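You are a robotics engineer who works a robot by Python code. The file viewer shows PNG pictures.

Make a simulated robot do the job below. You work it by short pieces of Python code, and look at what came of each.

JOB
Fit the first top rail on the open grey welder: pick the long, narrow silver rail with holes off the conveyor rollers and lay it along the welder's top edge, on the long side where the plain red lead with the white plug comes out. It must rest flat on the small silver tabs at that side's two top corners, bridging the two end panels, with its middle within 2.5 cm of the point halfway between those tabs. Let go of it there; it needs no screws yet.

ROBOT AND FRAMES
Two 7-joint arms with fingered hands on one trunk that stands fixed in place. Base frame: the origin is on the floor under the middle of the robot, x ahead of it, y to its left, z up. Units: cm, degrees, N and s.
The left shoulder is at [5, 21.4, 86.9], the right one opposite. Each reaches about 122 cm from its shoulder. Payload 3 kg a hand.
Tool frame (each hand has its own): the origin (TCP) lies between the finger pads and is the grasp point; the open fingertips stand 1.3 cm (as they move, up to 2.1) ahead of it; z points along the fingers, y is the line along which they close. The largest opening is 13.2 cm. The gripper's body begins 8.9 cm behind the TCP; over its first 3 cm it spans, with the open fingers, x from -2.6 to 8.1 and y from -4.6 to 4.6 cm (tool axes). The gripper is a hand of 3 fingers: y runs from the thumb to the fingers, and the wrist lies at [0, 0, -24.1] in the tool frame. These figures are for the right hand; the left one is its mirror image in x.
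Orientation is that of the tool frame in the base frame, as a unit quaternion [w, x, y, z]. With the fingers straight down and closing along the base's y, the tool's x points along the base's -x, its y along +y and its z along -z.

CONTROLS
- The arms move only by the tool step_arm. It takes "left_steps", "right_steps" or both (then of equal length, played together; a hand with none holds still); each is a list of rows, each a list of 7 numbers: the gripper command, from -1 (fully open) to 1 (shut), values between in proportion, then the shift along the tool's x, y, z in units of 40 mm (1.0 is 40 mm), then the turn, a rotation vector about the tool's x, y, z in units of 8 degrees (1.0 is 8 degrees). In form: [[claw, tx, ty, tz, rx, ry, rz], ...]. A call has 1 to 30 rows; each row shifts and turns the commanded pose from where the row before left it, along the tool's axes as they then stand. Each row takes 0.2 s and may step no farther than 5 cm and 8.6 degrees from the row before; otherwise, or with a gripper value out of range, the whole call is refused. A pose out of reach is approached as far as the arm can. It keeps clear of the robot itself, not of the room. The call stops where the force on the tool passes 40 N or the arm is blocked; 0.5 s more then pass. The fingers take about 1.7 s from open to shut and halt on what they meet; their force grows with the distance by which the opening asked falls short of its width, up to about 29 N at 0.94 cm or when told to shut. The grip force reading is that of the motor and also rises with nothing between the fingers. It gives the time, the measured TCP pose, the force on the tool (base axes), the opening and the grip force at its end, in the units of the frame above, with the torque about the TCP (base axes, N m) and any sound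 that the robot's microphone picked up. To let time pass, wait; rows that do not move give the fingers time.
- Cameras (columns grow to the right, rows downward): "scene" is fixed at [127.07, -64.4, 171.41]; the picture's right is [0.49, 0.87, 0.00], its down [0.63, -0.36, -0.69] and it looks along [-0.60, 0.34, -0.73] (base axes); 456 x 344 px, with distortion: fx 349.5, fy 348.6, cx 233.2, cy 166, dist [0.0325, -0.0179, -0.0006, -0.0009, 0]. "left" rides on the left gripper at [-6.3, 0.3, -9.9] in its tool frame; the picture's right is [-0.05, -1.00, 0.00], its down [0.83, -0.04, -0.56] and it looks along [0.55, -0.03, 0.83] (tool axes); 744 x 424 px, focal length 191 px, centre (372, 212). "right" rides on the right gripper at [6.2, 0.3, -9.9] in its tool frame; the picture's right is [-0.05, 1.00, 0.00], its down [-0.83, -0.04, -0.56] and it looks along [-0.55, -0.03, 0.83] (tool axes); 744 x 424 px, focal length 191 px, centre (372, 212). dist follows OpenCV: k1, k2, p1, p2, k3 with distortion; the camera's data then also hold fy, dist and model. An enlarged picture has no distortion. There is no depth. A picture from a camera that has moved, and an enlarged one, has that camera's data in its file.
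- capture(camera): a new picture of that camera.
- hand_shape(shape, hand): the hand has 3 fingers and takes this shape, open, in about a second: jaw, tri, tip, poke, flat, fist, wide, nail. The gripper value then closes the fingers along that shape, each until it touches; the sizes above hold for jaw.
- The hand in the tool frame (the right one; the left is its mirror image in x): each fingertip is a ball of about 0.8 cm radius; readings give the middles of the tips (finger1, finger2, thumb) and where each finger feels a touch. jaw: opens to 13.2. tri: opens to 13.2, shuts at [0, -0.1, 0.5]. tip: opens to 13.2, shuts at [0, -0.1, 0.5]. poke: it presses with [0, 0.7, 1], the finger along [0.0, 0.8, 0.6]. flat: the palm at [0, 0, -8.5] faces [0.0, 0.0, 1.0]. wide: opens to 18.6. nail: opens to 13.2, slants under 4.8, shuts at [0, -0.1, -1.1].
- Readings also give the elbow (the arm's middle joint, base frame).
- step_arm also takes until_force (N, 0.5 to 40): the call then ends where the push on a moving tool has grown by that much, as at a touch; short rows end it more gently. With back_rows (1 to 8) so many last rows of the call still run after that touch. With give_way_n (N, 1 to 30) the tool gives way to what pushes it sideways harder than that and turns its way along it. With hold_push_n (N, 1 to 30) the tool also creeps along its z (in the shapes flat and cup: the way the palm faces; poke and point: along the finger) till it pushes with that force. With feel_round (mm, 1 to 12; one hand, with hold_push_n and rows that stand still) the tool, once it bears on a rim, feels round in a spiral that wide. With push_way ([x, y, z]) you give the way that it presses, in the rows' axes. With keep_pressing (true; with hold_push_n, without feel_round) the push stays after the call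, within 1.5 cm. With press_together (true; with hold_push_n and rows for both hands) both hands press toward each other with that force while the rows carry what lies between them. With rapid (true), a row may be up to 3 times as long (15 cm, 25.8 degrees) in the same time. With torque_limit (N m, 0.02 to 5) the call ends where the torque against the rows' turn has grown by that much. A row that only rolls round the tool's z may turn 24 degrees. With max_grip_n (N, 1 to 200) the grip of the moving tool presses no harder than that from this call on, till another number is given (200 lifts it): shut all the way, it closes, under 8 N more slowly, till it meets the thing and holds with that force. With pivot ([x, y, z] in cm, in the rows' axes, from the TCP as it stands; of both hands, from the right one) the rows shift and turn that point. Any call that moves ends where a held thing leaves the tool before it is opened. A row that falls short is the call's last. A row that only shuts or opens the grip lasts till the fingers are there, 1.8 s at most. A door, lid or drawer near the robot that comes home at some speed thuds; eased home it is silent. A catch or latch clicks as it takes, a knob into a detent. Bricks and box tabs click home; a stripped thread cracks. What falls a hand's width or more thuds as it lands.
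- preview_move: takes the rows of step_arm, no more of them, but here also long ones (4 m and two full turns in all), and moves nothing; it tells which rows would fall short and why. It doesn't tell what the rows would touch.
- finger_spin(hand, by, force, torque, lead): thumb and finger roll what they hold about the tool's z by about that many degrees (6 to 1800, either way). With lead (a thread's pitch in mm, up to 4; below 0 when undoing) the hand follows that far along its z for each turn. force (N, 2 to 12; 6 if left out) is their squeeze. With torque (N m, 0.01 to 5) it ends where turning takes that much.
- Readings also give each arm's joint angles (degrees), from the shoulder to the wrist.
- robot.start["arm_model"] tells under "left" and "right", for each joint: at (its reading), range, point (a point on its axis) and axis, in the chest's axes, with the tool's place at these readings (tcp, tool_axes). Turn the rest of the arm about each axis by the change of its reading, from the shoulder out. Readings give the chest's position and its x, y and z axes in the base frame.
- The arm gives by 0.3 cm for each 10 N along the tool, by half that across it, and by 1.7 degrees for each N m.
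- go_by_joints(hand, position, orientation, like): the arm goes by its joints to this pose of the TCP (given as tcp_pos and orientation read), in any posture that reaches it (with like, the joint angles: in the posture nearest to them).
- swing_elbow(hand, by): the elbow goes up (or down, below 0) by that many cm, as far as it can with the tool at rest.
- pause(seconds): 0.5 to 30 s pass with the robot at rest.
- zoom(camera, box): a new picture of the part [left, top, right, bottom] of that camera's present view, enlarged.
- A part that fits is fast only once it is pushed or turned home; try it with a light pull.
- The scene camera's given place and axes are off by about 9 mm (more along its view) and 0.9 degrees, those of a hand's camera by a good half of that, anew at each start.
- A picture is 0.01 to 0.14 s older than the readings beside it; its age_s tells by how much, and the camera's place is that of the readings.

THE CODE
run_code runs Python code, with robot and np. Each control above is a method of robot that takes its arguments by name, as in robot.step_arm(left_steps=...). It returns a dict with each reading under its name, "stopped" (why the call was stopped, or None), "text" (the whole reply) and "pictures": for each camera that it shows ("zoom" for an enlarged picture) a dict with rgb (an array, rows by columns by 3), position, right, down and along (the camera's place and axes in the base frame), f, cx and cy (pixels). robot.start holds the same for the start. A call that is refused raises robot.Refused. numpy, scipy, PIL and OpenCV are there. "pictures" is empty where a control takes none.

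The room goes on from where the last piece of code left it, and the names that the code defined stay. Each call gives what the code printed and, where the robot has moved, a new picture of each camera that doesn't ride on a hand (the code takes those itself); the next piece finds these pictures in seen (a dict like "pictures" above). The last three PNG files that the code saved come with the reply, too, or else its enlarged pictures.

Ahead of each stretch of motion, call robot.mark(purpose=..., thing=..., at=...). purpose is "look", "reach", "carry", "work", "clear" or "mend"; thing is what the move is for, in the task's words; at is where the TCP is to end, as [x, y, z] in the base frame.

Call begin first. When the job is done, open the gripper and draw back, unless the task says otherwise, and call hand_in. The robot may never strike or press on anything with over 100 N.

Request:
begin()

```text
The code runs in /workdir/runs/start0.
time_s: 0.0
left_tcp_pos: [43.64, 1.45, 121.23]
left_orientation: [0.001, 0.226, 0.974, 0.0]
left_ft_force: [0.1, -0.3, -0.3]
left_moment: [0.01, -0.02, -0.01]
left_opening: 13.2
left_grasp_force: 0.0
left_shape: jaw
left_fingertips: [[-1.18, 7.45, 0.55], [1.21, 7.33, 0.46], [-0.03, -7.51, 0.4]]
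left_joint angles: [-26.2, 2.5, -0.6, 16.4, 1.2, 35.6, 90.7]
left_elbow: [21.14, 12.46, 149.99]
right_tcp_pos: [35.28, -39.98, 124.91]
right_orientation: [0.001, 0.226, 0.974, 0.0]
right_ft_force: [-0.3, 0.1, 0.0]
right_moment: [0.0, 0.02, -0.03]
right_opening: 13.18
right_grasp_force: 0.0
right_shape: jaw
right_fingertips: [[1.21, 7.37, 0.49], [-1.23, 7.47, 0.52], [-0.05, -7.48, 0.37]]
right_joint angles: [33.6, -0.9, -0.9, 17.7, 1.9, 37.3, -96.9]
right_elbow: [14.12, -26.28, 151.81]
chest position: [-0.03, -0.1, 95.35]
chest axes: [[1.0, 0.0, 0.0], [0.0, 1.0, 0.0], [0.0, 0.0, 1.0]]
at 0 s; pictures: scene
```

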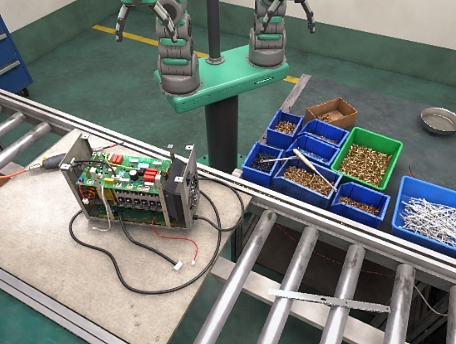

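```python
from PIL import Image
import json
print({k:(v if k not in ('pictures',) else None) for k,v in robot.start.items() if k!='text'})
p=robot.start['pictures']['scene']
print({k:v for k,v in p.items() if k!='rgb'})
def save(p,n): Image.fromarray(np.asarray(p['rgb']).astype(np.uint8)).save(n)
z1=robot.zoom(camera='scene',box=[40,120,230,270])['pictures']['zoom']; save(z1,'z1.png')
z2=robot.zoom(camera='scene',box=[255,250,405,344])['pictures']['zoom']; save(z2,'z2.png')
print({k:v for k,v in z1.items() if k!='rgb'}, z1['rgb'].shape)
print({k:v for k,v in z2.items() if k!='rgb'}, z2['rgb'].shape)
```

```text
{'stopped': None, 'time_s': 0.0, 'left_tcp_pos': [43.64, 1.45, 121.23], 'left_orientation': [0.001, 0.226, 0.974, 0.0], 'left_ft_force': [0.1, -0.3, -0.3], 'left_moment': [0.01, -0.02, -0.01], 'left_opening': 13.2, 'left_grasp_force': 0.0, 'left_shape': 'jaw', 'left_fingertips': [[-1.18, 7.45, 0.55], [1.21, 7.33, 0.46], [-0.03, -7.51, 0.4]], 'left_joint angles': [-26.2, 2.5, -0.6, 16.4, 1.2, 35.6, 90.7], 'left_elbow': [21.14, 12.46, 149.99], 'right_tcp_pos': [35.28, -39.98, 124.91], 'right_orientation': [0.001, 0.226, 0.974, 0.0], 'right_ft_force': [-0.3, 0.1, 0.0], 'right_moment': [0.0, 0.02, -0.03], 'right_opening': 13.18, 'right_grasp_force': 0.0, 'right_shape': 'jaw', 'right_fingertips': [[1.21, 7.37, 0.49], [-1.23, 7.47, 0.52], [-0.05, -7.48, 0.37]], 'right_joint angles': [33.6, -0.9, -0.9, 17.7, 1.9, 37.3, -96.9], 'right_elbow': [14.12, -26.28, 151.81], 'chest position': [-0.03, -0.1, 95.35], 'chest axes': [[1.0, 0.0, 0.0], [0.0, 1.0, 0.0], [0.0, 0.0, 1.0]], 'pictures': None, 'arm_model': {'left': {'at': [-26.23, 2.55, -0.6, 16.37, 1.25, 35.62, 90.69], 'range': [[-141.0, 141.0], [-24.0, 37.0], [-36.0, 36.0], [-17.0, 37.0], [-164.0, 164.0], [-39.0, 39.0], [-172.0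, 172.0]], 'point': [[5.0, 21.38, -8.5], [5.91, 20.93, 15.11], [7.68, 19.97, 30.13], [21.19, 12.7, 54.48], [27.67, 9.43, 56.68], [43.61, 1.4, 49.98], [43.61, 1.4, 43.98]], 'axis': [[0.0, 0.0, 1.0], [1.3257, 2.6912, 0.0], [-1.7782, 0.8759, 0.266], [1.7772, 3.5825, 0.0833], [-0.8546, 0.4307, -0.2902], [1.3502, 2.679, -0.0001], [-0.0003, 0.0002, 1.0]], 'slides': [False, False, False, False, False, False, False], 'tcp': [43.61, 1.4, 25.85], 'tool_axes': [[-0.8984, 0.4393, -0.0003], [0.4393, 0.8984, 0.0], [0.0003, -0.0002, -1.0]]}, 'right': {'at': [33.62, -0.89, -0.88, 17.67, 1.89, 37.32, -96.93], 'range': [[-141.0, 141.0], [-24.0, 37.0], [-36.0, 36.0], [-17.0, 37.0], [-164.0, 164.0], [-39.0, 39.0], [-172.0, 172.0]], 'point': [[5.0, -21.37, -8.5], [4.71, -21.18, 15.15], [4.18, -20.69, 30.28], [14.22, -26.42, 56.37], [20.12, -30.25, 59.2], [35.19, -40.03, 53.62], [35.19, -40.03, 47.62]], 'axis': [[0.0, 0.0, -1.0], [1.6608, 2.4983, 0.0], [1.6637, -1.106, 0.093], [2.2182, 3.3263, -0.123], [0.7779, -0.5049, 0.3741], [1.6334, 2.5163, -0.0004], [0.0, -0.0002, -1.0]], 'slides': [False, False, False, False, False, False, False], 'tcp': [35.19, -40.04, 29.48], 'tool_axes': [[-0.8984, 0.4393, -0.0001], [0.4393, 0.8984, -0.0001], [0.0, -0.0002, -1.0]]}}}
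{'position': array([127.07, -64.4 , 171.41]), 'right': array([0.494 , 0.8695, 0.    ]), 'down': array([ 0.6322, -0.3592, -0.6865]), 'along': array([-0.5969,  0.3391, -0.7271]), 'f': 349.5, 'cx': 233.2, 'cy': 166.0, 'fy': 348.6, 'dist': array([ 0.0325, -0.0179, -0.0006, -0.0009,  0.    ]), 'model': 'radial', 'age_s': 0.09}
{'position': array([127.07, -64.4 , 171.41]), 'right': array([0.494 , 0.8695, 0.    ]), 'down': array([ 0.6322, -0.3592, -0.6865]), 'along': array([-0.5969,  0.3391, -0.7271]), 'f': 807.5, 'cx': 452.6, 'cy': 106.4, 'age_s': 0.09} (347, 456, 3)
{'position': array([127.07, -64.4 , 171.41]), 'right': array([0.494 , 0.8695, 0.    ]), 'down': array([ 0.6322, -0.3592, -0.6865]), 'along': array([-0.5969,  0.3391, -0.7271]), 'f': 1069.4, 'cx': -66.5, 'cy': -200.8, 'age_s': 0.09} (347, 456, 3)
at 0 s; pictures: z1.png, z2.png
```

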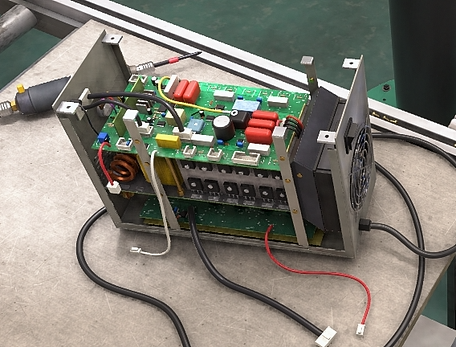

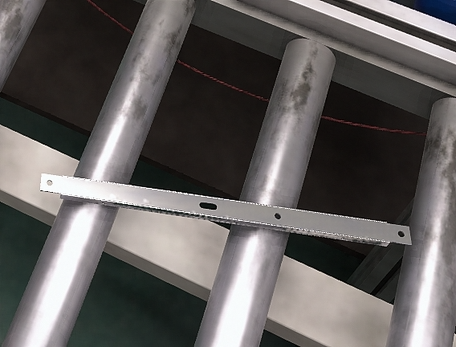

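```python
L0=robot.capture(camera='left')['pictures']['left']; save(L0,'L0.png')
R0=robot.capture(camera='right')['pictures']['right']; save(R0,'R0.png')
for p in (L0,R0): print({k:v for k,v in p.items() if k!='rgb'})
```

```text
{'position': array([ 49.33,  -1.06, 131.19]), 'right': array([-0.3928, -0.9197, -0.0013]), 'down': array([-0.7646,  0.3258,  0.5561]), 'along': array([-0.5109,  0.2194, -0.8312]), 'f': 190.9, 'cx': 372.0, 'cy': 212.0, 'age_s': 0.087}
{'position': array([ 29.64, -37.04, 134.68]), 'right': array([4.849e-01, 8.745e-01, 3.000e-04]), 'down': array([ 0.7268, -0.4033,  0.556 ]), 'along': array([ 0.4863, -0.2694, -0.8312]), 'f': 190.9, 'cx': 372.0, 'cy': 212.0, 'age_s': 0.081}
at 0 s; pictures: L0.png, R0.png
```

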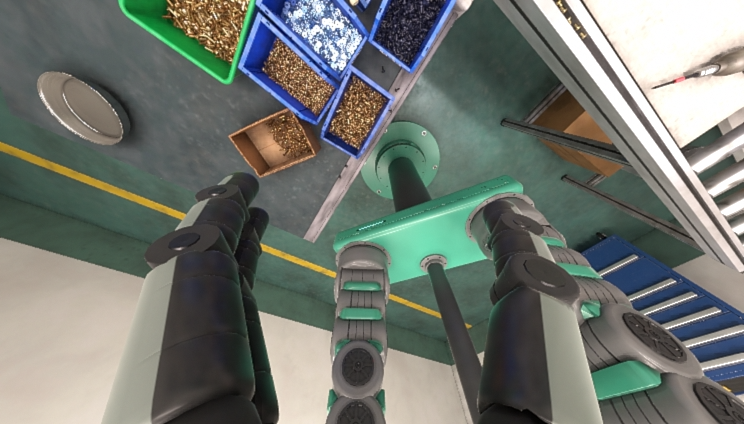

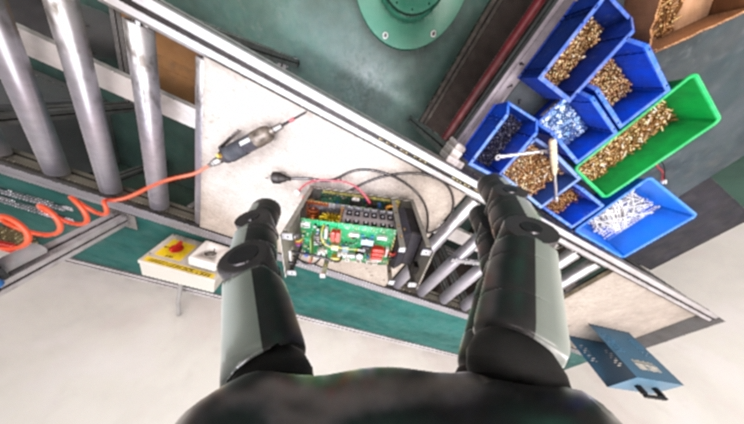

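```python
Rz=robot.zoom(camera='right',box=[260,160,450,300])['pictures']['zoom']; save(Rz,'Rz.png')
print({k:v for k,v in Rz.items() if k!='rgb'}, Rz['rgb'].shape)
za=robot.zoom(camera='scene',box=[50,120,126,177])['pictures']['zoom']
zb=robot.zoom(camera='scene',box=[140,135,216,192])['pictures']['zoom']
def up(p,n,s=2):
    im=Image.fromarray(np.asarray(p['rgb']).astype(np.uint8)); im.resize((im.width*s,im.height*s),Image.LANCZOS).save(n)
up(za,'za.png');up(zb,'zb.png')
for p in (za,zb): print({k:v for k,v in p.items() if k!='rgb'}, p['rgb'].shape)
```

```text
{'position': array([ 29.64, -37.04, 134.68]), 'right': array([4.849e-01, 8.745e-01, 3.000e-04]), 'down': array([ 0.7268, -0.4033,  0.556 ]), 'along': array([ 0.4863, -0.2694, -0.8312]), 'f': 578.2, 'cx': 423.5, 'cy': 157.5, 'age_s': 0.081} (424, 744, 3)
{'position': array([127.07, -64.4 , 171.41]), 'right': array([0.494 , 0.8695, 0.    ]), 'down': array([ 0.6322, -0.3592, -0.6865]), 'along': array([-0.5969,  0.3391, -0.7271]), 'f': 2128.1, 'cx': 1105.6, 'cy': 279.5, 'age_s': 0.09} (347, 456, 3)
{'position': array([127.07, -64.4 , 171.41]), 'right': array([0.494 , 0.8695, 0.    ]), 'down': array([ 0.6322, -0.3592, -0.6865]), 'along': array([-0.5969,  0.3391, -0.7271]), 'f': 2102.5, 'cx': 559.1, 'cy': 188.2, 'age_s': 0.09} (347, 456, 3)
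at 0 s; pictures: Rz.png, za.png, zb.png
```

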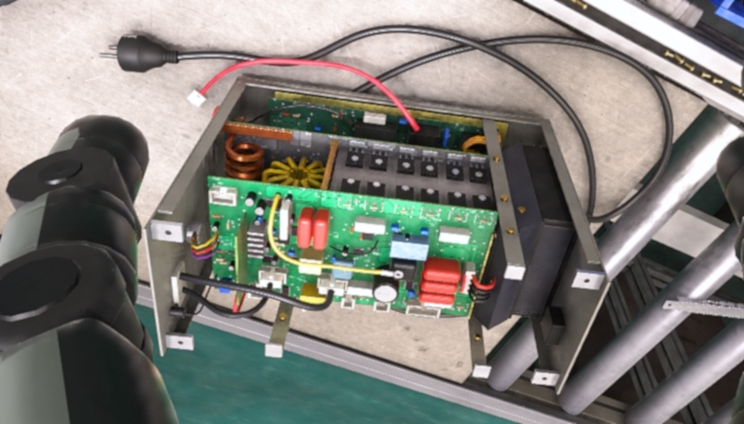

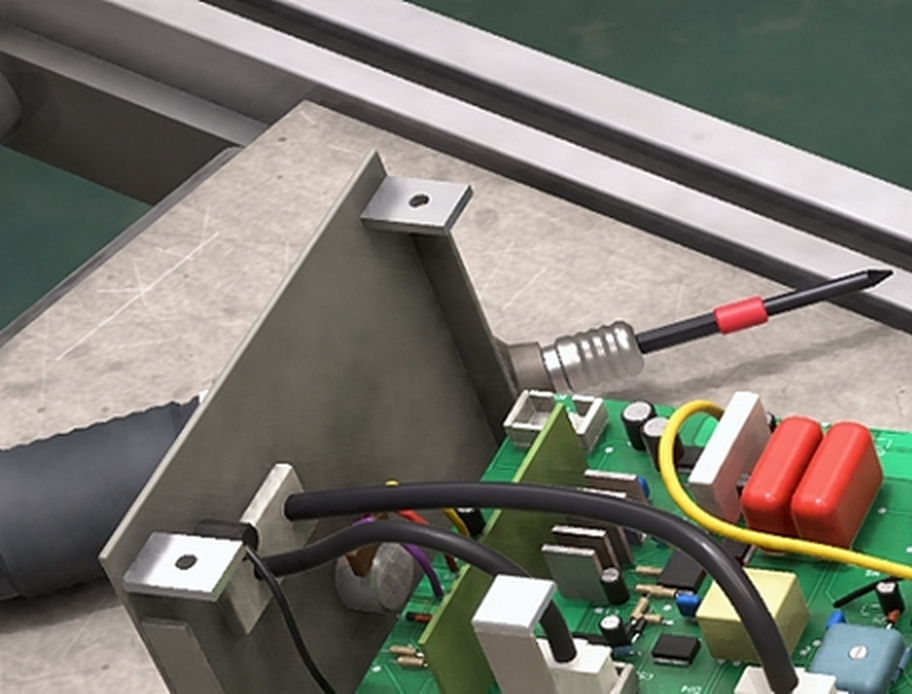

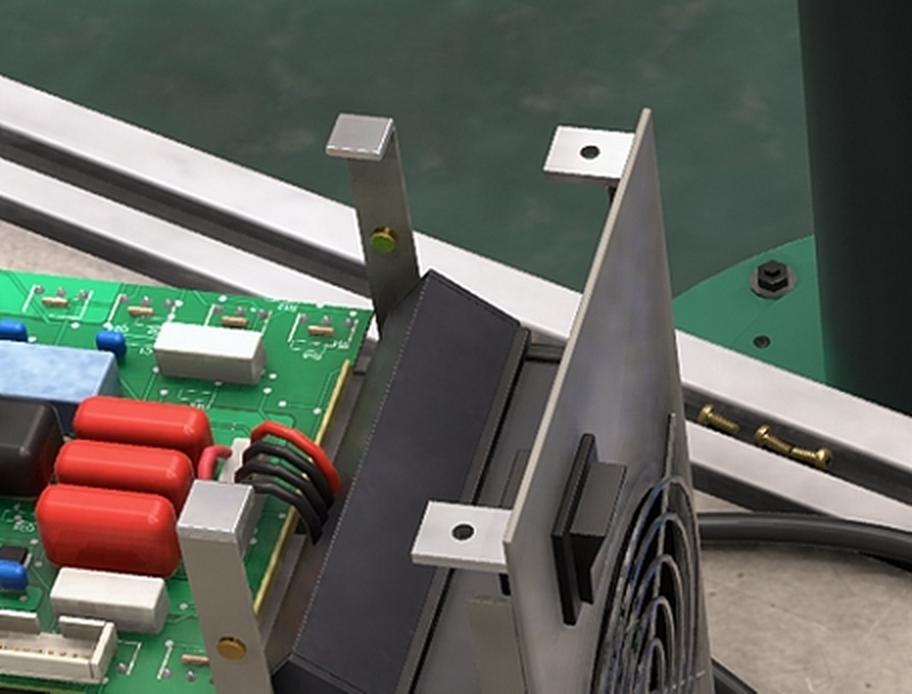

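```python
zc=robot.zoom(camera='scene',box=[140,212,216,269])['pictures']['zoom']; up(zc,'zc.png')
zd=robot.zoom(camera='scene',box=[66,170,142,235])['pictures']['zoom']; up(zd,'zd.png')
Rz2=robot.zoom(camera='right',box=[270,150,394,220])['pictures']['zoom']; up(Rz2,'Rz2.png',2)
```

```text
at 0 s; pictures: zc.png, zd.png, Rz2.png
```

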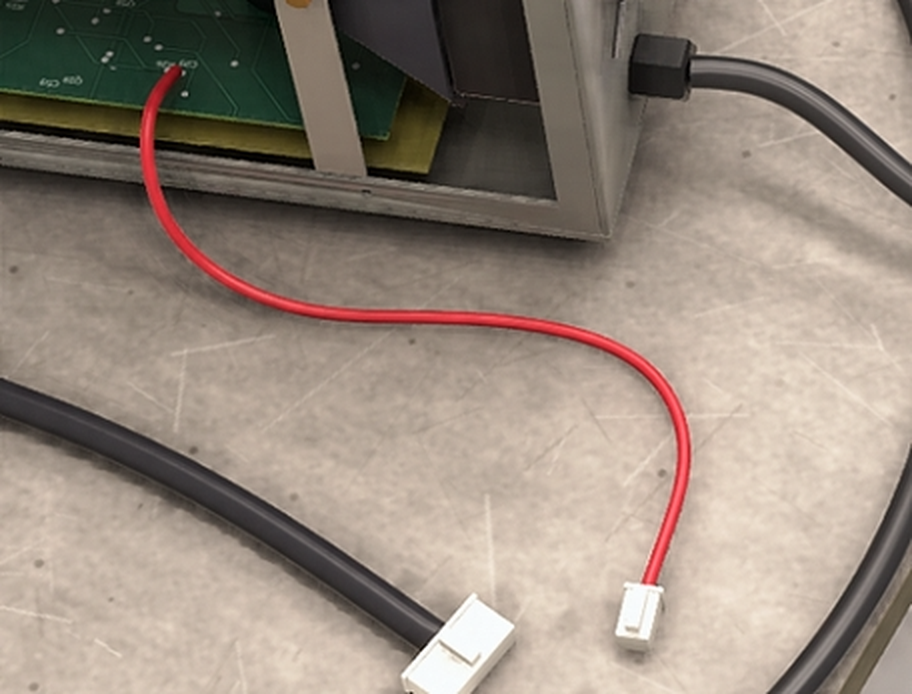

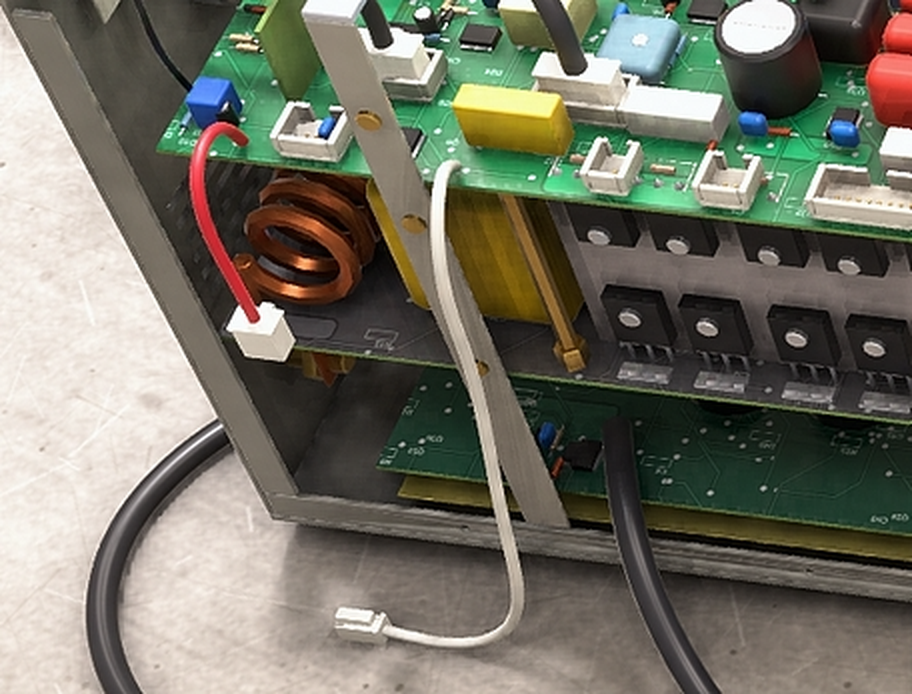

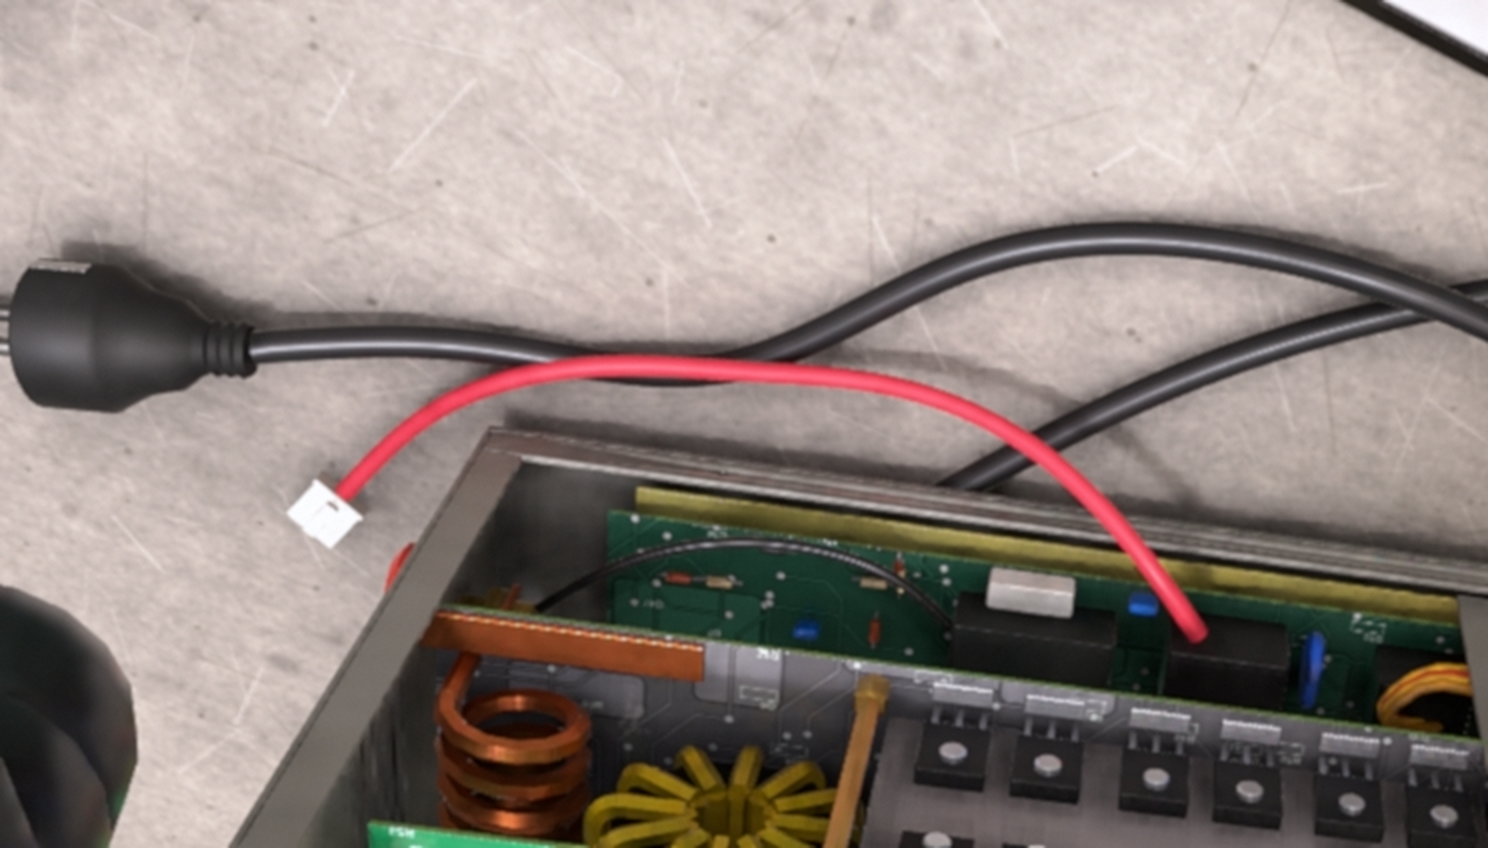

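```python
a=Image.fromarray(zc['rgb'].astype(np.uint8)); 
a.crop((50,20,250,190)).resize((1200,1020),Image.BICUBIC).save('c1.png')
a.crop((220,140,400,340)).resize((990,1100),Image.BICUBIC).save('c2.png')
b=Image.fromarray(Rz2['rgb'].astype(np.uint8)); 
b.crop((130,160,630,340)).resize((1500,540),Image.BICUBIC).save('c3.png')
def reds(im):
    im=im.astype(int); m=(im[...,0]-im[...,1]>100); return im[m]
print(np.median(reds(zc['rgb']),0), np.median(reds(Rz2['rgb'][160:330,160:610]),0), np.median(reds(zd['rgb'][50:170,80:140]),0))
print('caps',np.median(reds(zb['rgb'][190:290,0:110]),0), np.median(reds(Rz['rgb'][255:305,420:462]),0))
print('short in right',np.median(reds(Rz['rgb'][290:320,228:248]),0))
```

```text
[208.  60.  65.] [239.   80.5 100. ] [201.  56.  61.]
caps [232.  74.  64.] [238. 105.  97.]
short in right [224.5 111.5 114.5]
at 0 s; pictures: c1.png, c2.png, c3.png
```

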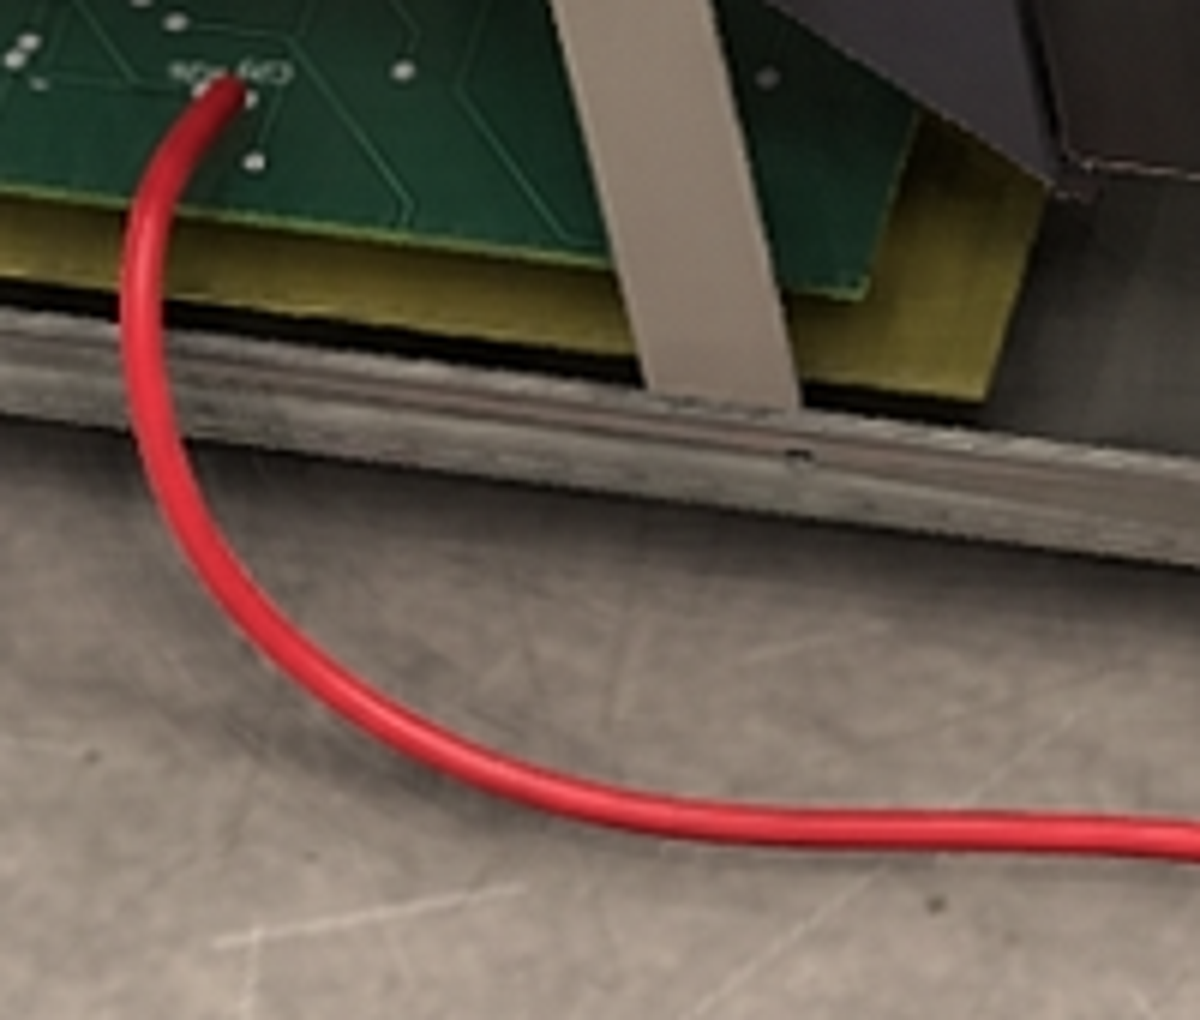

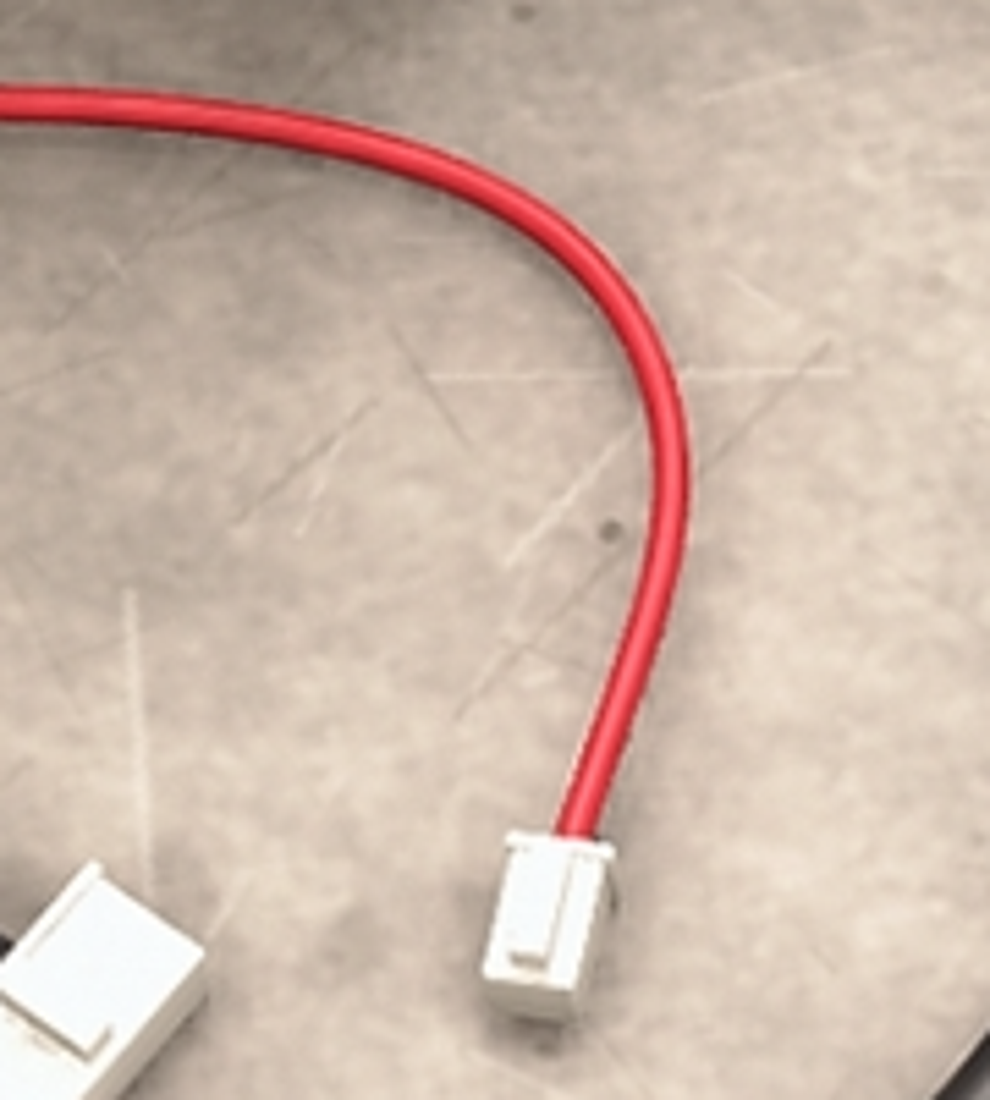

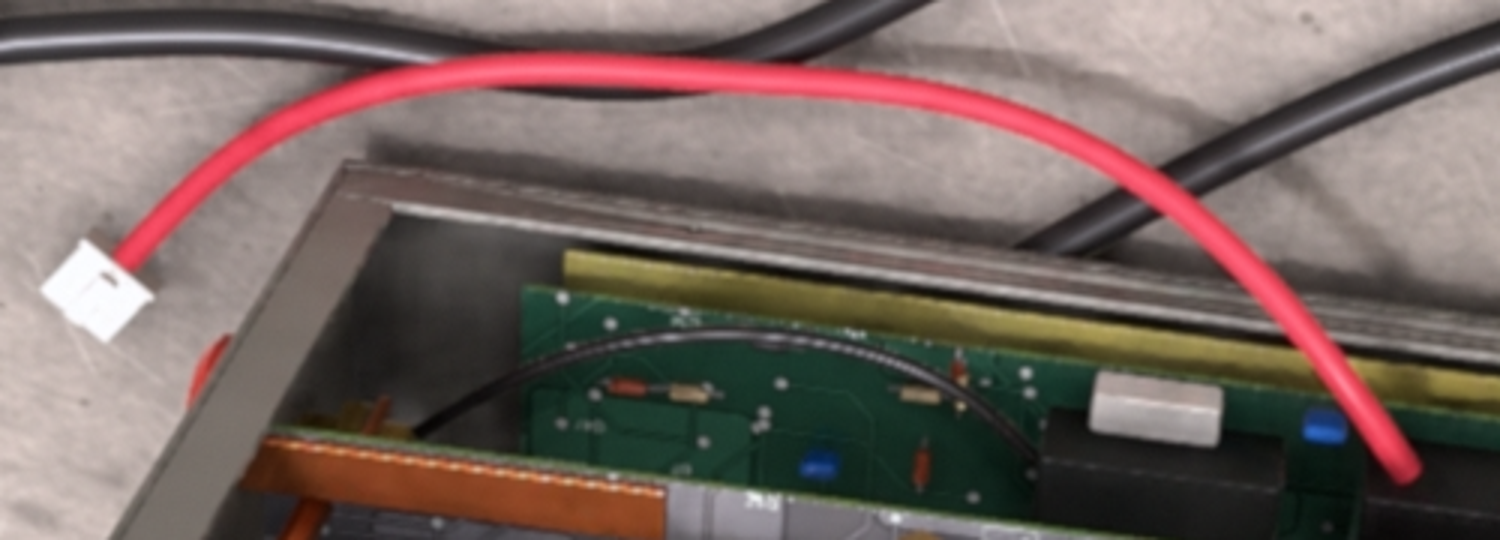

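```python
def ray(p,u,v):
    d=np.array(p['along'])+np.array(p['right'])*(u-p['cx'])/p['f']+np.array(p['down'])*(v-p['cy'])/p.get('fy',p['f'])
    return np.array(p['position'],float), d/np.linalg.norm(d)
def tri(*rs):
    A=np.zeros((3,3));b=np.zeros(3)
    for o,d in rs:
        M=np.eye(3)-np.outer(d,d);A+=M;b+=M@o
    X=np.linalg.solve(A,b)
    return X,[round(float(np.linalg.norm(np.cross(X-o,d))),2) for o,d in rs]
def onz(r,z): o,d=r; return o+d*(z-o[2])/d[2]
def proj(p,X):
    v=np.array(X)-p['position']; w=v@p['along']
    return np.array([p['cx']+p['f']*(v@p['right'])/w, p['cy']+p.get('fy',p['f'])*(v@p['down'])/w])
np.set_printoptions(precision=2,suppress=True)
pts={'farL':((za,186/2,561/2),(Rz,181,342)),'nearL':((za,418/2,200/2),(Rz,168,232)),
'farR':((zb,462/2,532/2),(Rz,545,378)),'nearR':((zb,590/2,152/2),(Rz,587,279)),
'postnear':((zb,360/2,133/2),(Rz,514,272)),'postfarR':((zb,217/2,505/2),(Rz,482,371)),'postfarL':((za,513/2,601/2),(Rz,274,351)),
'railL':((z2,49.5,182),(Rz,673,305))}
for k,(a,b) in pts.items(): print(k,*tri(ray(*a),ray(*b)))
Rz3=robot.zoom(camera='right',box=[400,215,524,300])['pictures']['zoom']; up(Rz3,'Rz3.png',2)
r1=robot.zoom(camera='scene',box=[262,272,338,329])['pictures']['zoom']; up(r1,'r1.png')
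r2=robot.zoom(camera='scene',box=[322,277,398,334])['pictures']['zoom']; up(r2,'r2.png')
```

```text
farL [ 52.33 -70.99 105.87] [0.19, 0.19]
nearL [ 43.4  -63.96 106.03] [0.18, 0.18]
farR [ 70.2  -48.02 105.71] [0.23, 0.23]
nearR [ 61.17 -41.05 105.77] [0.33, 0.33]
postnear [ 58.01 -45.28 105.79] [0.28, 0.28]
postfarR [ 66.93 -52.13 105.67] [0.2, 0.2]
postfarL [ 56.69 -65.36 105.79] [0.07, 0.07]
railL [ 97.74 -36.44  81.48] [0.22, 0.22]
at 0 s; pictures: Rz3.png, r1.png, r2.png
```

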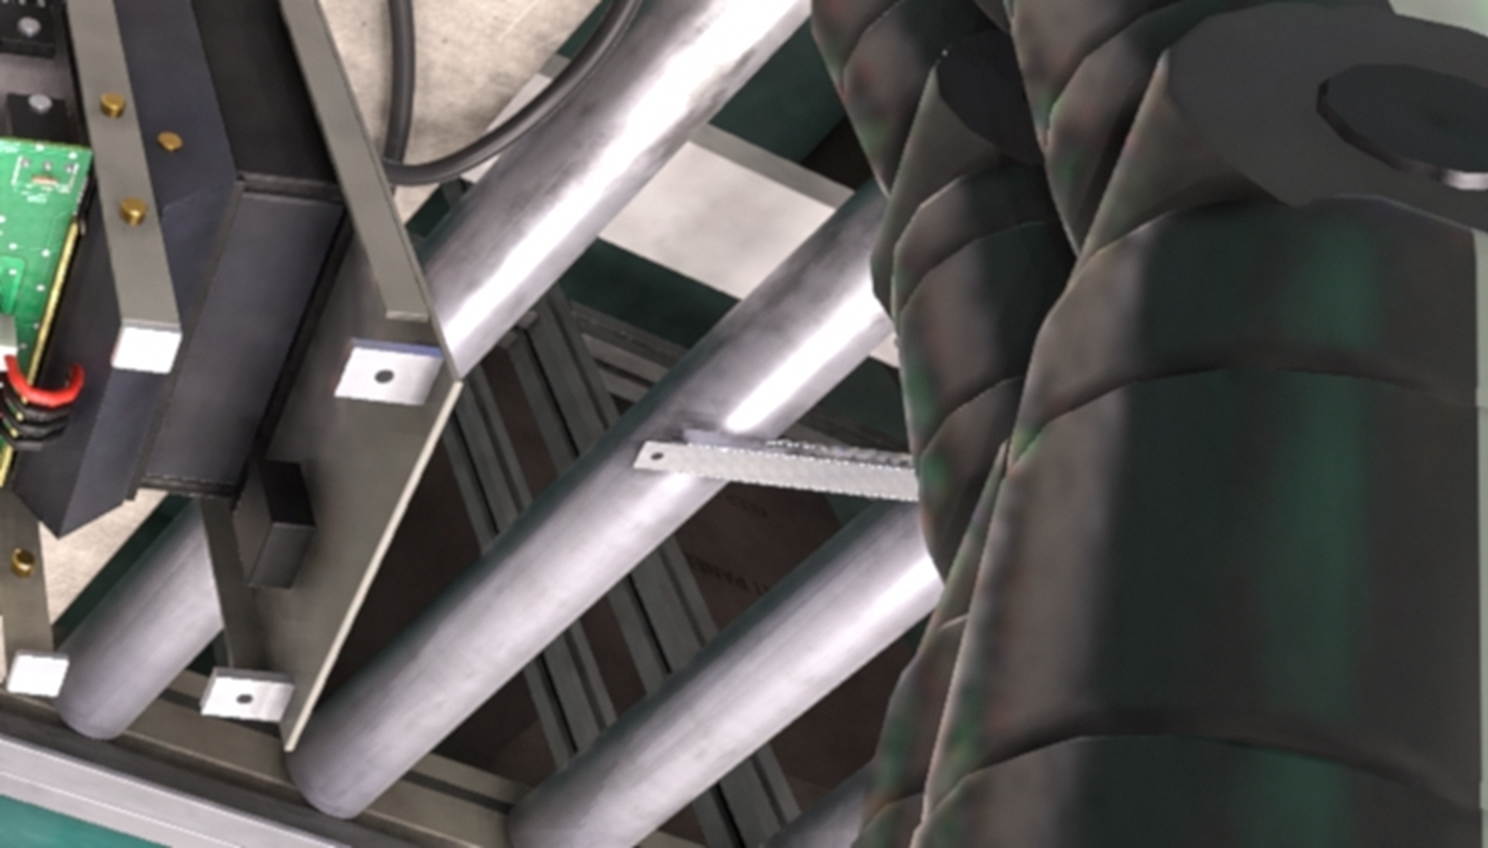

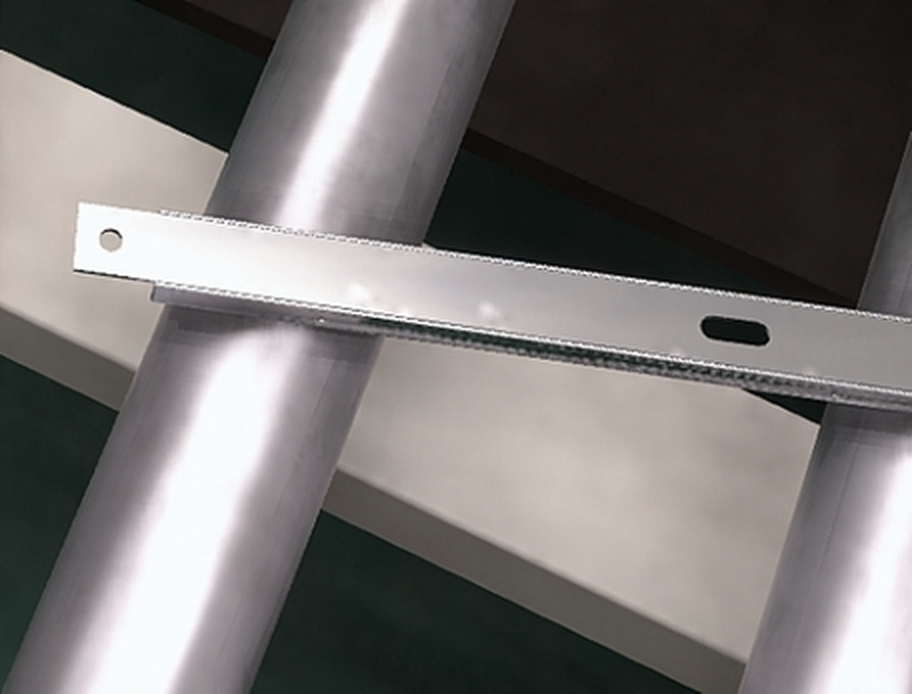

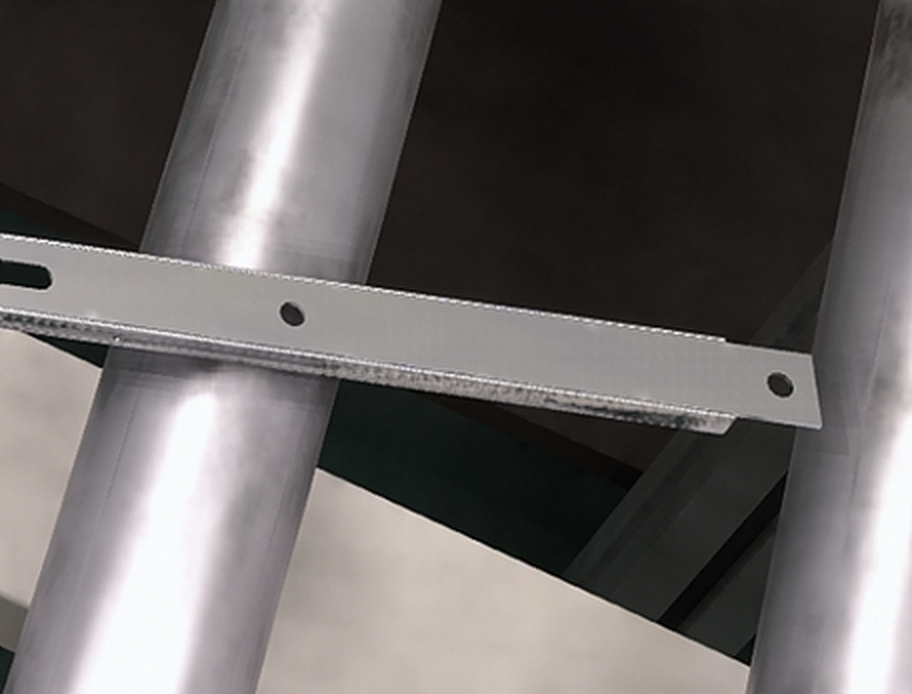

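```python
from scipy.spatial.transform import Rotation as Rot
hL,e=tri(ray(r1,111/2,240/2),ray(Rz3,657/2,456/2)); print(hL,e)
zr=hL[2]
for n,p,u,v in [('holeL',r1,111,240),('slot',r1,735,331),('hole2',r2,292,314),('holeR',r2,780,384),('cL1',r1,78,203),('cL2',r1,74,270),('cR1',r2,812,354),('cR2',r2,821,428),('flR1',r2,725,339),('flR2',r2,737,417),('flL1',r1,160,210),('flL2',r1,152,283)]:
    print(n,onz(ray(p,u/2,v/2),zr))
def q2R(q): return Rot.from_quat([q[1],q[2],q[3],q[0]]).as_matrix()
def R2q(R): x,y,z,w=Rot.from_matrix(R).as_quat(); return [w,x,y,z]
def Rdown(yaw,tilt=0):
    # tool y along base direction yaw (deg); tilt about tool x
    a=np.radians(yaw); y=np.array([np.cos(a),np.sin(a),0]); z=np.array([0,0,-1.]); x=np.cross(y,z)
    return np.c_[x,y,z]@Rot.from_euler('x',tilt,degrees=True).as_matrix()
def row(p0,R0_,p1,R1,g):
    return [float(g)]+list(map(float,R0_.T@(np.array(p1)-np.array(p0))/4))+list(map(float,np.degrees(Rot.from_matrix(R0_.T@R1).as_rotvec())/8))
S=robot.start
pR=np.array(S['right_tcp_pos']);RR=q2R(S['right_orientation'])
print(RR)
hR=onz(ray(r2,390,192),zr); c=(hL+hR)/2; d=(hR-hL); print(c,np.linalg.norm(d),np.degrees(np.arctan2(d[1],d[0])))
yaw=np.degrees(np.arctan2(d[1],d[0]))
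for yw in (yaw-90,yaw+90):
    r=robot.preview_move(right_steps=[row(pR,RR,c,Rdown(yw),-1)]); print(yw,r['text'])
```

```text
[ 97.75 -36.65  81.38] [0.42, 0.42]
holeL [ 97.8  -36.22  81.38]
slot [106.15 -25.62  81.38]
hole2 [109.73 -21.06  81.38]
holeR [115.97 -13.1   81.38]
cL1 [ 96.74 -36.38  81.38]
cL2 [ 97.96 -37.29  81.38]
cR1 [115.85 -12.03  81.38]
cR2 [117.06 -13.04  81.38]
flR1 [114.7  -13.4   81.38]
flR2 [116.02 -14.41  81.38]
flL1 [ 97.77 -34.9   81.38]
flL2 [ 99.04 -35.98  81.38]
[[-0.9   0.44  0.  ]
 [ 0.44  0.9  -0.  ]
 [-0.    0.   -1.  ]]
[106.86 -24.87  81.38] 29.772659114198564 52.27574092444252
-37.72425907555748 right hand would fall short: row 1 (row 1: joint 6 at its end (1 is at the shoulder); short by 30.4 cm and 36.0 degrees; no clear posture reaches the last pose from here)
right fingertips at the last pose, as now bent (base frame): [[113.3, -28.4, 80.7], [111.8, -30.3, 80.7], [100.7, -20.2, 80.8]]
142.27574092444252 right hand would fall short: row 1 (row 1: joint 6 at its end (1 is at the shoulder); short by 30.4 cm and 28.0 degrees; no clear posture reaches the last pose from here)
right fingertips at the last pose, as now bent (base frame): [[100.1, -21.3, 80.7], [101.5, -19.4, 80.7], [112.6, -29.4, 80.8]]
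at 0 s; pictures: scene
```

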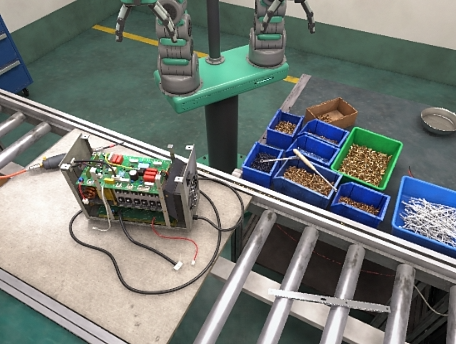

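```python
import re,time
def Rz_(az,el,roll=0):
    # tool z at azimuth az, 'el' deg below horizontal; tool x roughly up/back (camera on top); roll about z
    a,e=np.radians([az,el]); z=np.array([np.cos(a)*np.cos(e),np.sin(a)*np.cos(e),-np.sin(e)])
    y=np.array([-np.sin(a),np.cos(a),0]); x=np.cross(y,z)
    return np.c_[x,y,z]@Rot.from_euler('z',roll,degrees=True).as_matrix()
print(Rz_(0,45))
t=time.time()
for P in ([106.9,-24.9,81.4],[100,-33.5,81.4]):
  for el in (20,35,50):
    az=np.degrees(np.arctan2(P[1]+21.4,P[0]-5))
    r=robot.preview_move(right_steps=[row(pR,RR,P,Rz_(az,el),-1)]); print(P,el,r['text'].split('\n')[0])
print(time.time()-t, r.keys())
```

```text
[[-0.71  0.    0.71]
 [ 0.    1.    0.  ]
 [-0.71  0.   -0.71]]
[106.9, -24.9, 81.4] 20 every row is in reach
[106.9, -24.9, 81.4] 35 every row is in reach
[106.9, -24.9, 81.4] 50 right hand would fall short: row 1 (row 1: the arm can't take that pose from this posture; short by 3.7 cm and 2.0 degrees; no clear posture reaches the last pose from here; it does with the tool turned by [8.0, -11.0, 7.0] degrees about the base axes)
[100, -33.5, 81.4] 20 every row is in reach
[100, -33.5, 81.4] 35 every row is in reach
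[100, -33.5, 81.4] 50 every row is in reach
1.2907721996307373 dict_keys(['stopped', 'text', 'every row is in reach', 'right fingertips at the last pose, as now bent (base frame)', 'pictures'])
at 0 s; pictures: scene
```

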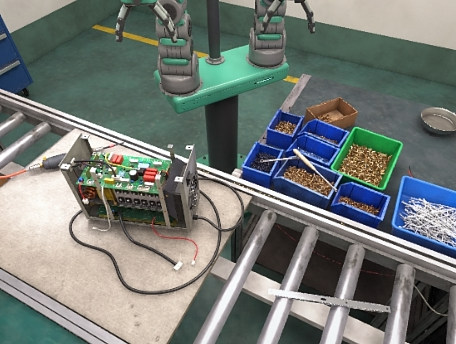

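```python
hL=onz(ray(r1,111/2,240/2),81.38); hR=onz(ray(r2,390,192),81.38)
c=(hL+hR)/2; u=(hR-hL)/np.linalg.norm(hR-hL); w=np.array([0,0,1.]); n=np.cross(u,w)
print(c,u,n,np.linalg.norm(hR-hL))
# roller edges (approx axis height)
for nm,p,pp in [('r1 left',r1,[(290,0),(0,690)]),('r1 right',r1,[(515,0),(248,690)]),('r2 left',r2,[(217,0),(15,660)]),('r2 right',r2,[(440,0),(262,690)])]:
    Q=[onz(ray(p,a/2,b/2),78.0)-c for a,b in pp]; Q=[np.array([q@u,q@n]) for q in Q]
    t=-Q[0][1]/(Q[1][1]-Q[0][1]); print(nm,Q,Q[0]+t*(Q[1]-Q[0]))
def Rg(al,be,uu=None):
    uu=u if uu is None else uu; nn=np.cross(uu,w)
    B=np.c_[uu,nn,-w]
    return Rot.from_rotvec(uu*np.radians(-be)).as_matrix()@B@Rot.from_euler('y',al,degrees=True).as_matrix()
print(np.linalg.det(Rg(20,40)),Rg(20,40),Rg(20,40)[:,2]@n,Rg(20,40)[:,2]@u)
```

```text
[106.88 -24.66  81.38] [0.62 0.79 0.  ] [ 0.79 -0.62  0.  ] 29.40626731576825
r1 left [array([-10.79,  -8.  ]), array([-16.14,   8.62])] [-13.36   0.  ]
r1 right [array([-5.51, -8.79]), array([-10.95,   7.84])] [-8.38  0.  ]
r2 left [array([ 4.25, -8.79]), array([-0.8 ,  6.84])] [1.41 0.  ]
r2 right [array([ 9.41, -9.57]), array([4.3 , 6.67])] [6.4 0. ]
1.0 [[ 0.41  0.6   0.69]
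 [ 0.87 -0.47 -0.1 ]
 [ 0.26  0.64 -0.72]] 0.6040227735550537 0.3420201433256687
at 0 s; pictures: none, as the robot has not moved
```

```python
def ok(P,R,p0=None,R0_=None):
    p0=pR if p0 is None else p0; R0_=RR if R0_ is None else R0_
    r=robot.preview_move(right_steps=[row(p0,R0_,P,R,-1)]); t=r['text'].split('\n')[0]
    if 'every row' in t: return 0.
    m=re.search(r'short by ([\d.]+) cm',t); return float(m.group(1)) if m else t
for s in (-3.5,-5.5,-14.5):
    print('s',s)
    for al in (0,10,20,30,40):
        print(al,[(be,ok(c+s*u-0.4*w,Rg(al,be))) for be in (25,30,35,40,45,50)])
```

```text
s -3.5
0 [(25, 11.9), (30, 9.2), (35, 6.8), (40, 4.7), (45, 2.9), (50, 1.5)]
10 [(25, 8.7), (30, 6.2), (35, 3.4), (40, 1.2), (45, 0.0), (50, 0.0)]
20 [(25, 6.0), (30, 2.9), (35, 0.0), (40, 0.0), (45, 0.0), (50, 0.0)]
30 [(25, 3.5), (30, 0.5), (35, 0.0), (40, 0.0), (45, 0.0), (50, 0.0)]
40 [(25, 1.9), (30, 0.0), (35, 0.0), (40, 0.0), (45, 0.0), (50, 0.0)]
s -5.5
0 [(25, 10.3), (30, 7.6), (35, 5.3), (40, 3.2), (45, 1.3), (50, 0.0)]
10 [(25, 7.3), (30, 4.4), (35, 1.8), (40, 0.0), (45, 0.0), (50, 0.0)]
20 [(25, 4.2), (30, 1.2), (35, 0.0), (40, 0.0), (45, 0.0), (50, 0.0)]
30 [(25, 1.6), (30, 0.0), (35, 0.0), (40, 0.0), (45, 0.0), (50, 0.0)]
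40 [(25, 0.0), (30, 0.0), (35, 0.0), (40, 0.0), (45, 0.0), (50, 0.0)]
s -14.5
0 [(25, 3.3), (30, 0.8), (35, 0.0), (40, 0.0), (45, 0.0), (50, 0.0)]
10 [(25, 0.0), (30, 0.0), (35, 0.0), (40, 0.0), (45, 0.0), (50, 0.0)]
20 [(25, 0.0), (30, 0.0), (35, 0.0), (40, 0.0), (45, 0.0), (50, 0.0)]
30 [(25, 0.0), (30, 0.0), (35, 0.0), (40, 0.0), (45, 0.0), (50, 0.0)]
40 [(25, 0.0), (30, 0.0), (35, 0.0), (40, 0.0), (45, 0.0), (50, 0.0)]
at 0 s; pictures: scene
```

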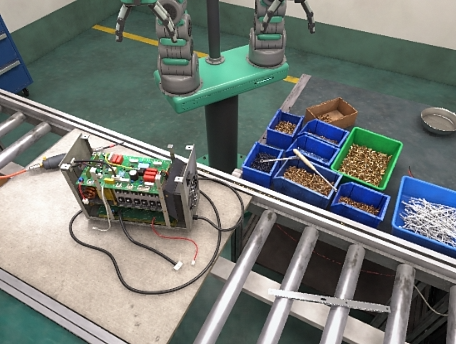

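```python
ze=robot.zoom(camera='scene',box=[100,145,176,202])['pictures']['zoom']; up(ze,'ze.png')
zf=robot.zoom(camera='scene',box=[170,165,260,250])['pictures']['zoom']; up(zf,'zf.png')
Rz4=robot.zoom(camera='right',box=[290,210,414,281])['pictures']['zoom']; up(Rz4,'Rz4.png',2)
# flange depth
top=onz(ray(r2,737/2,417/2),81.38)
for dz in (0.6,0.8,1.0,1.2): print(dz,proj(r2,top-dz*w)*2)
```

```text
0.6 [728.3  427.93]
0.8 [725.39 431.55]
1.0 [722.48 435.16]
1.2 [719.58 438.76]
at 0 s; pictures: ze.png, zf.png, Rz4.png
```

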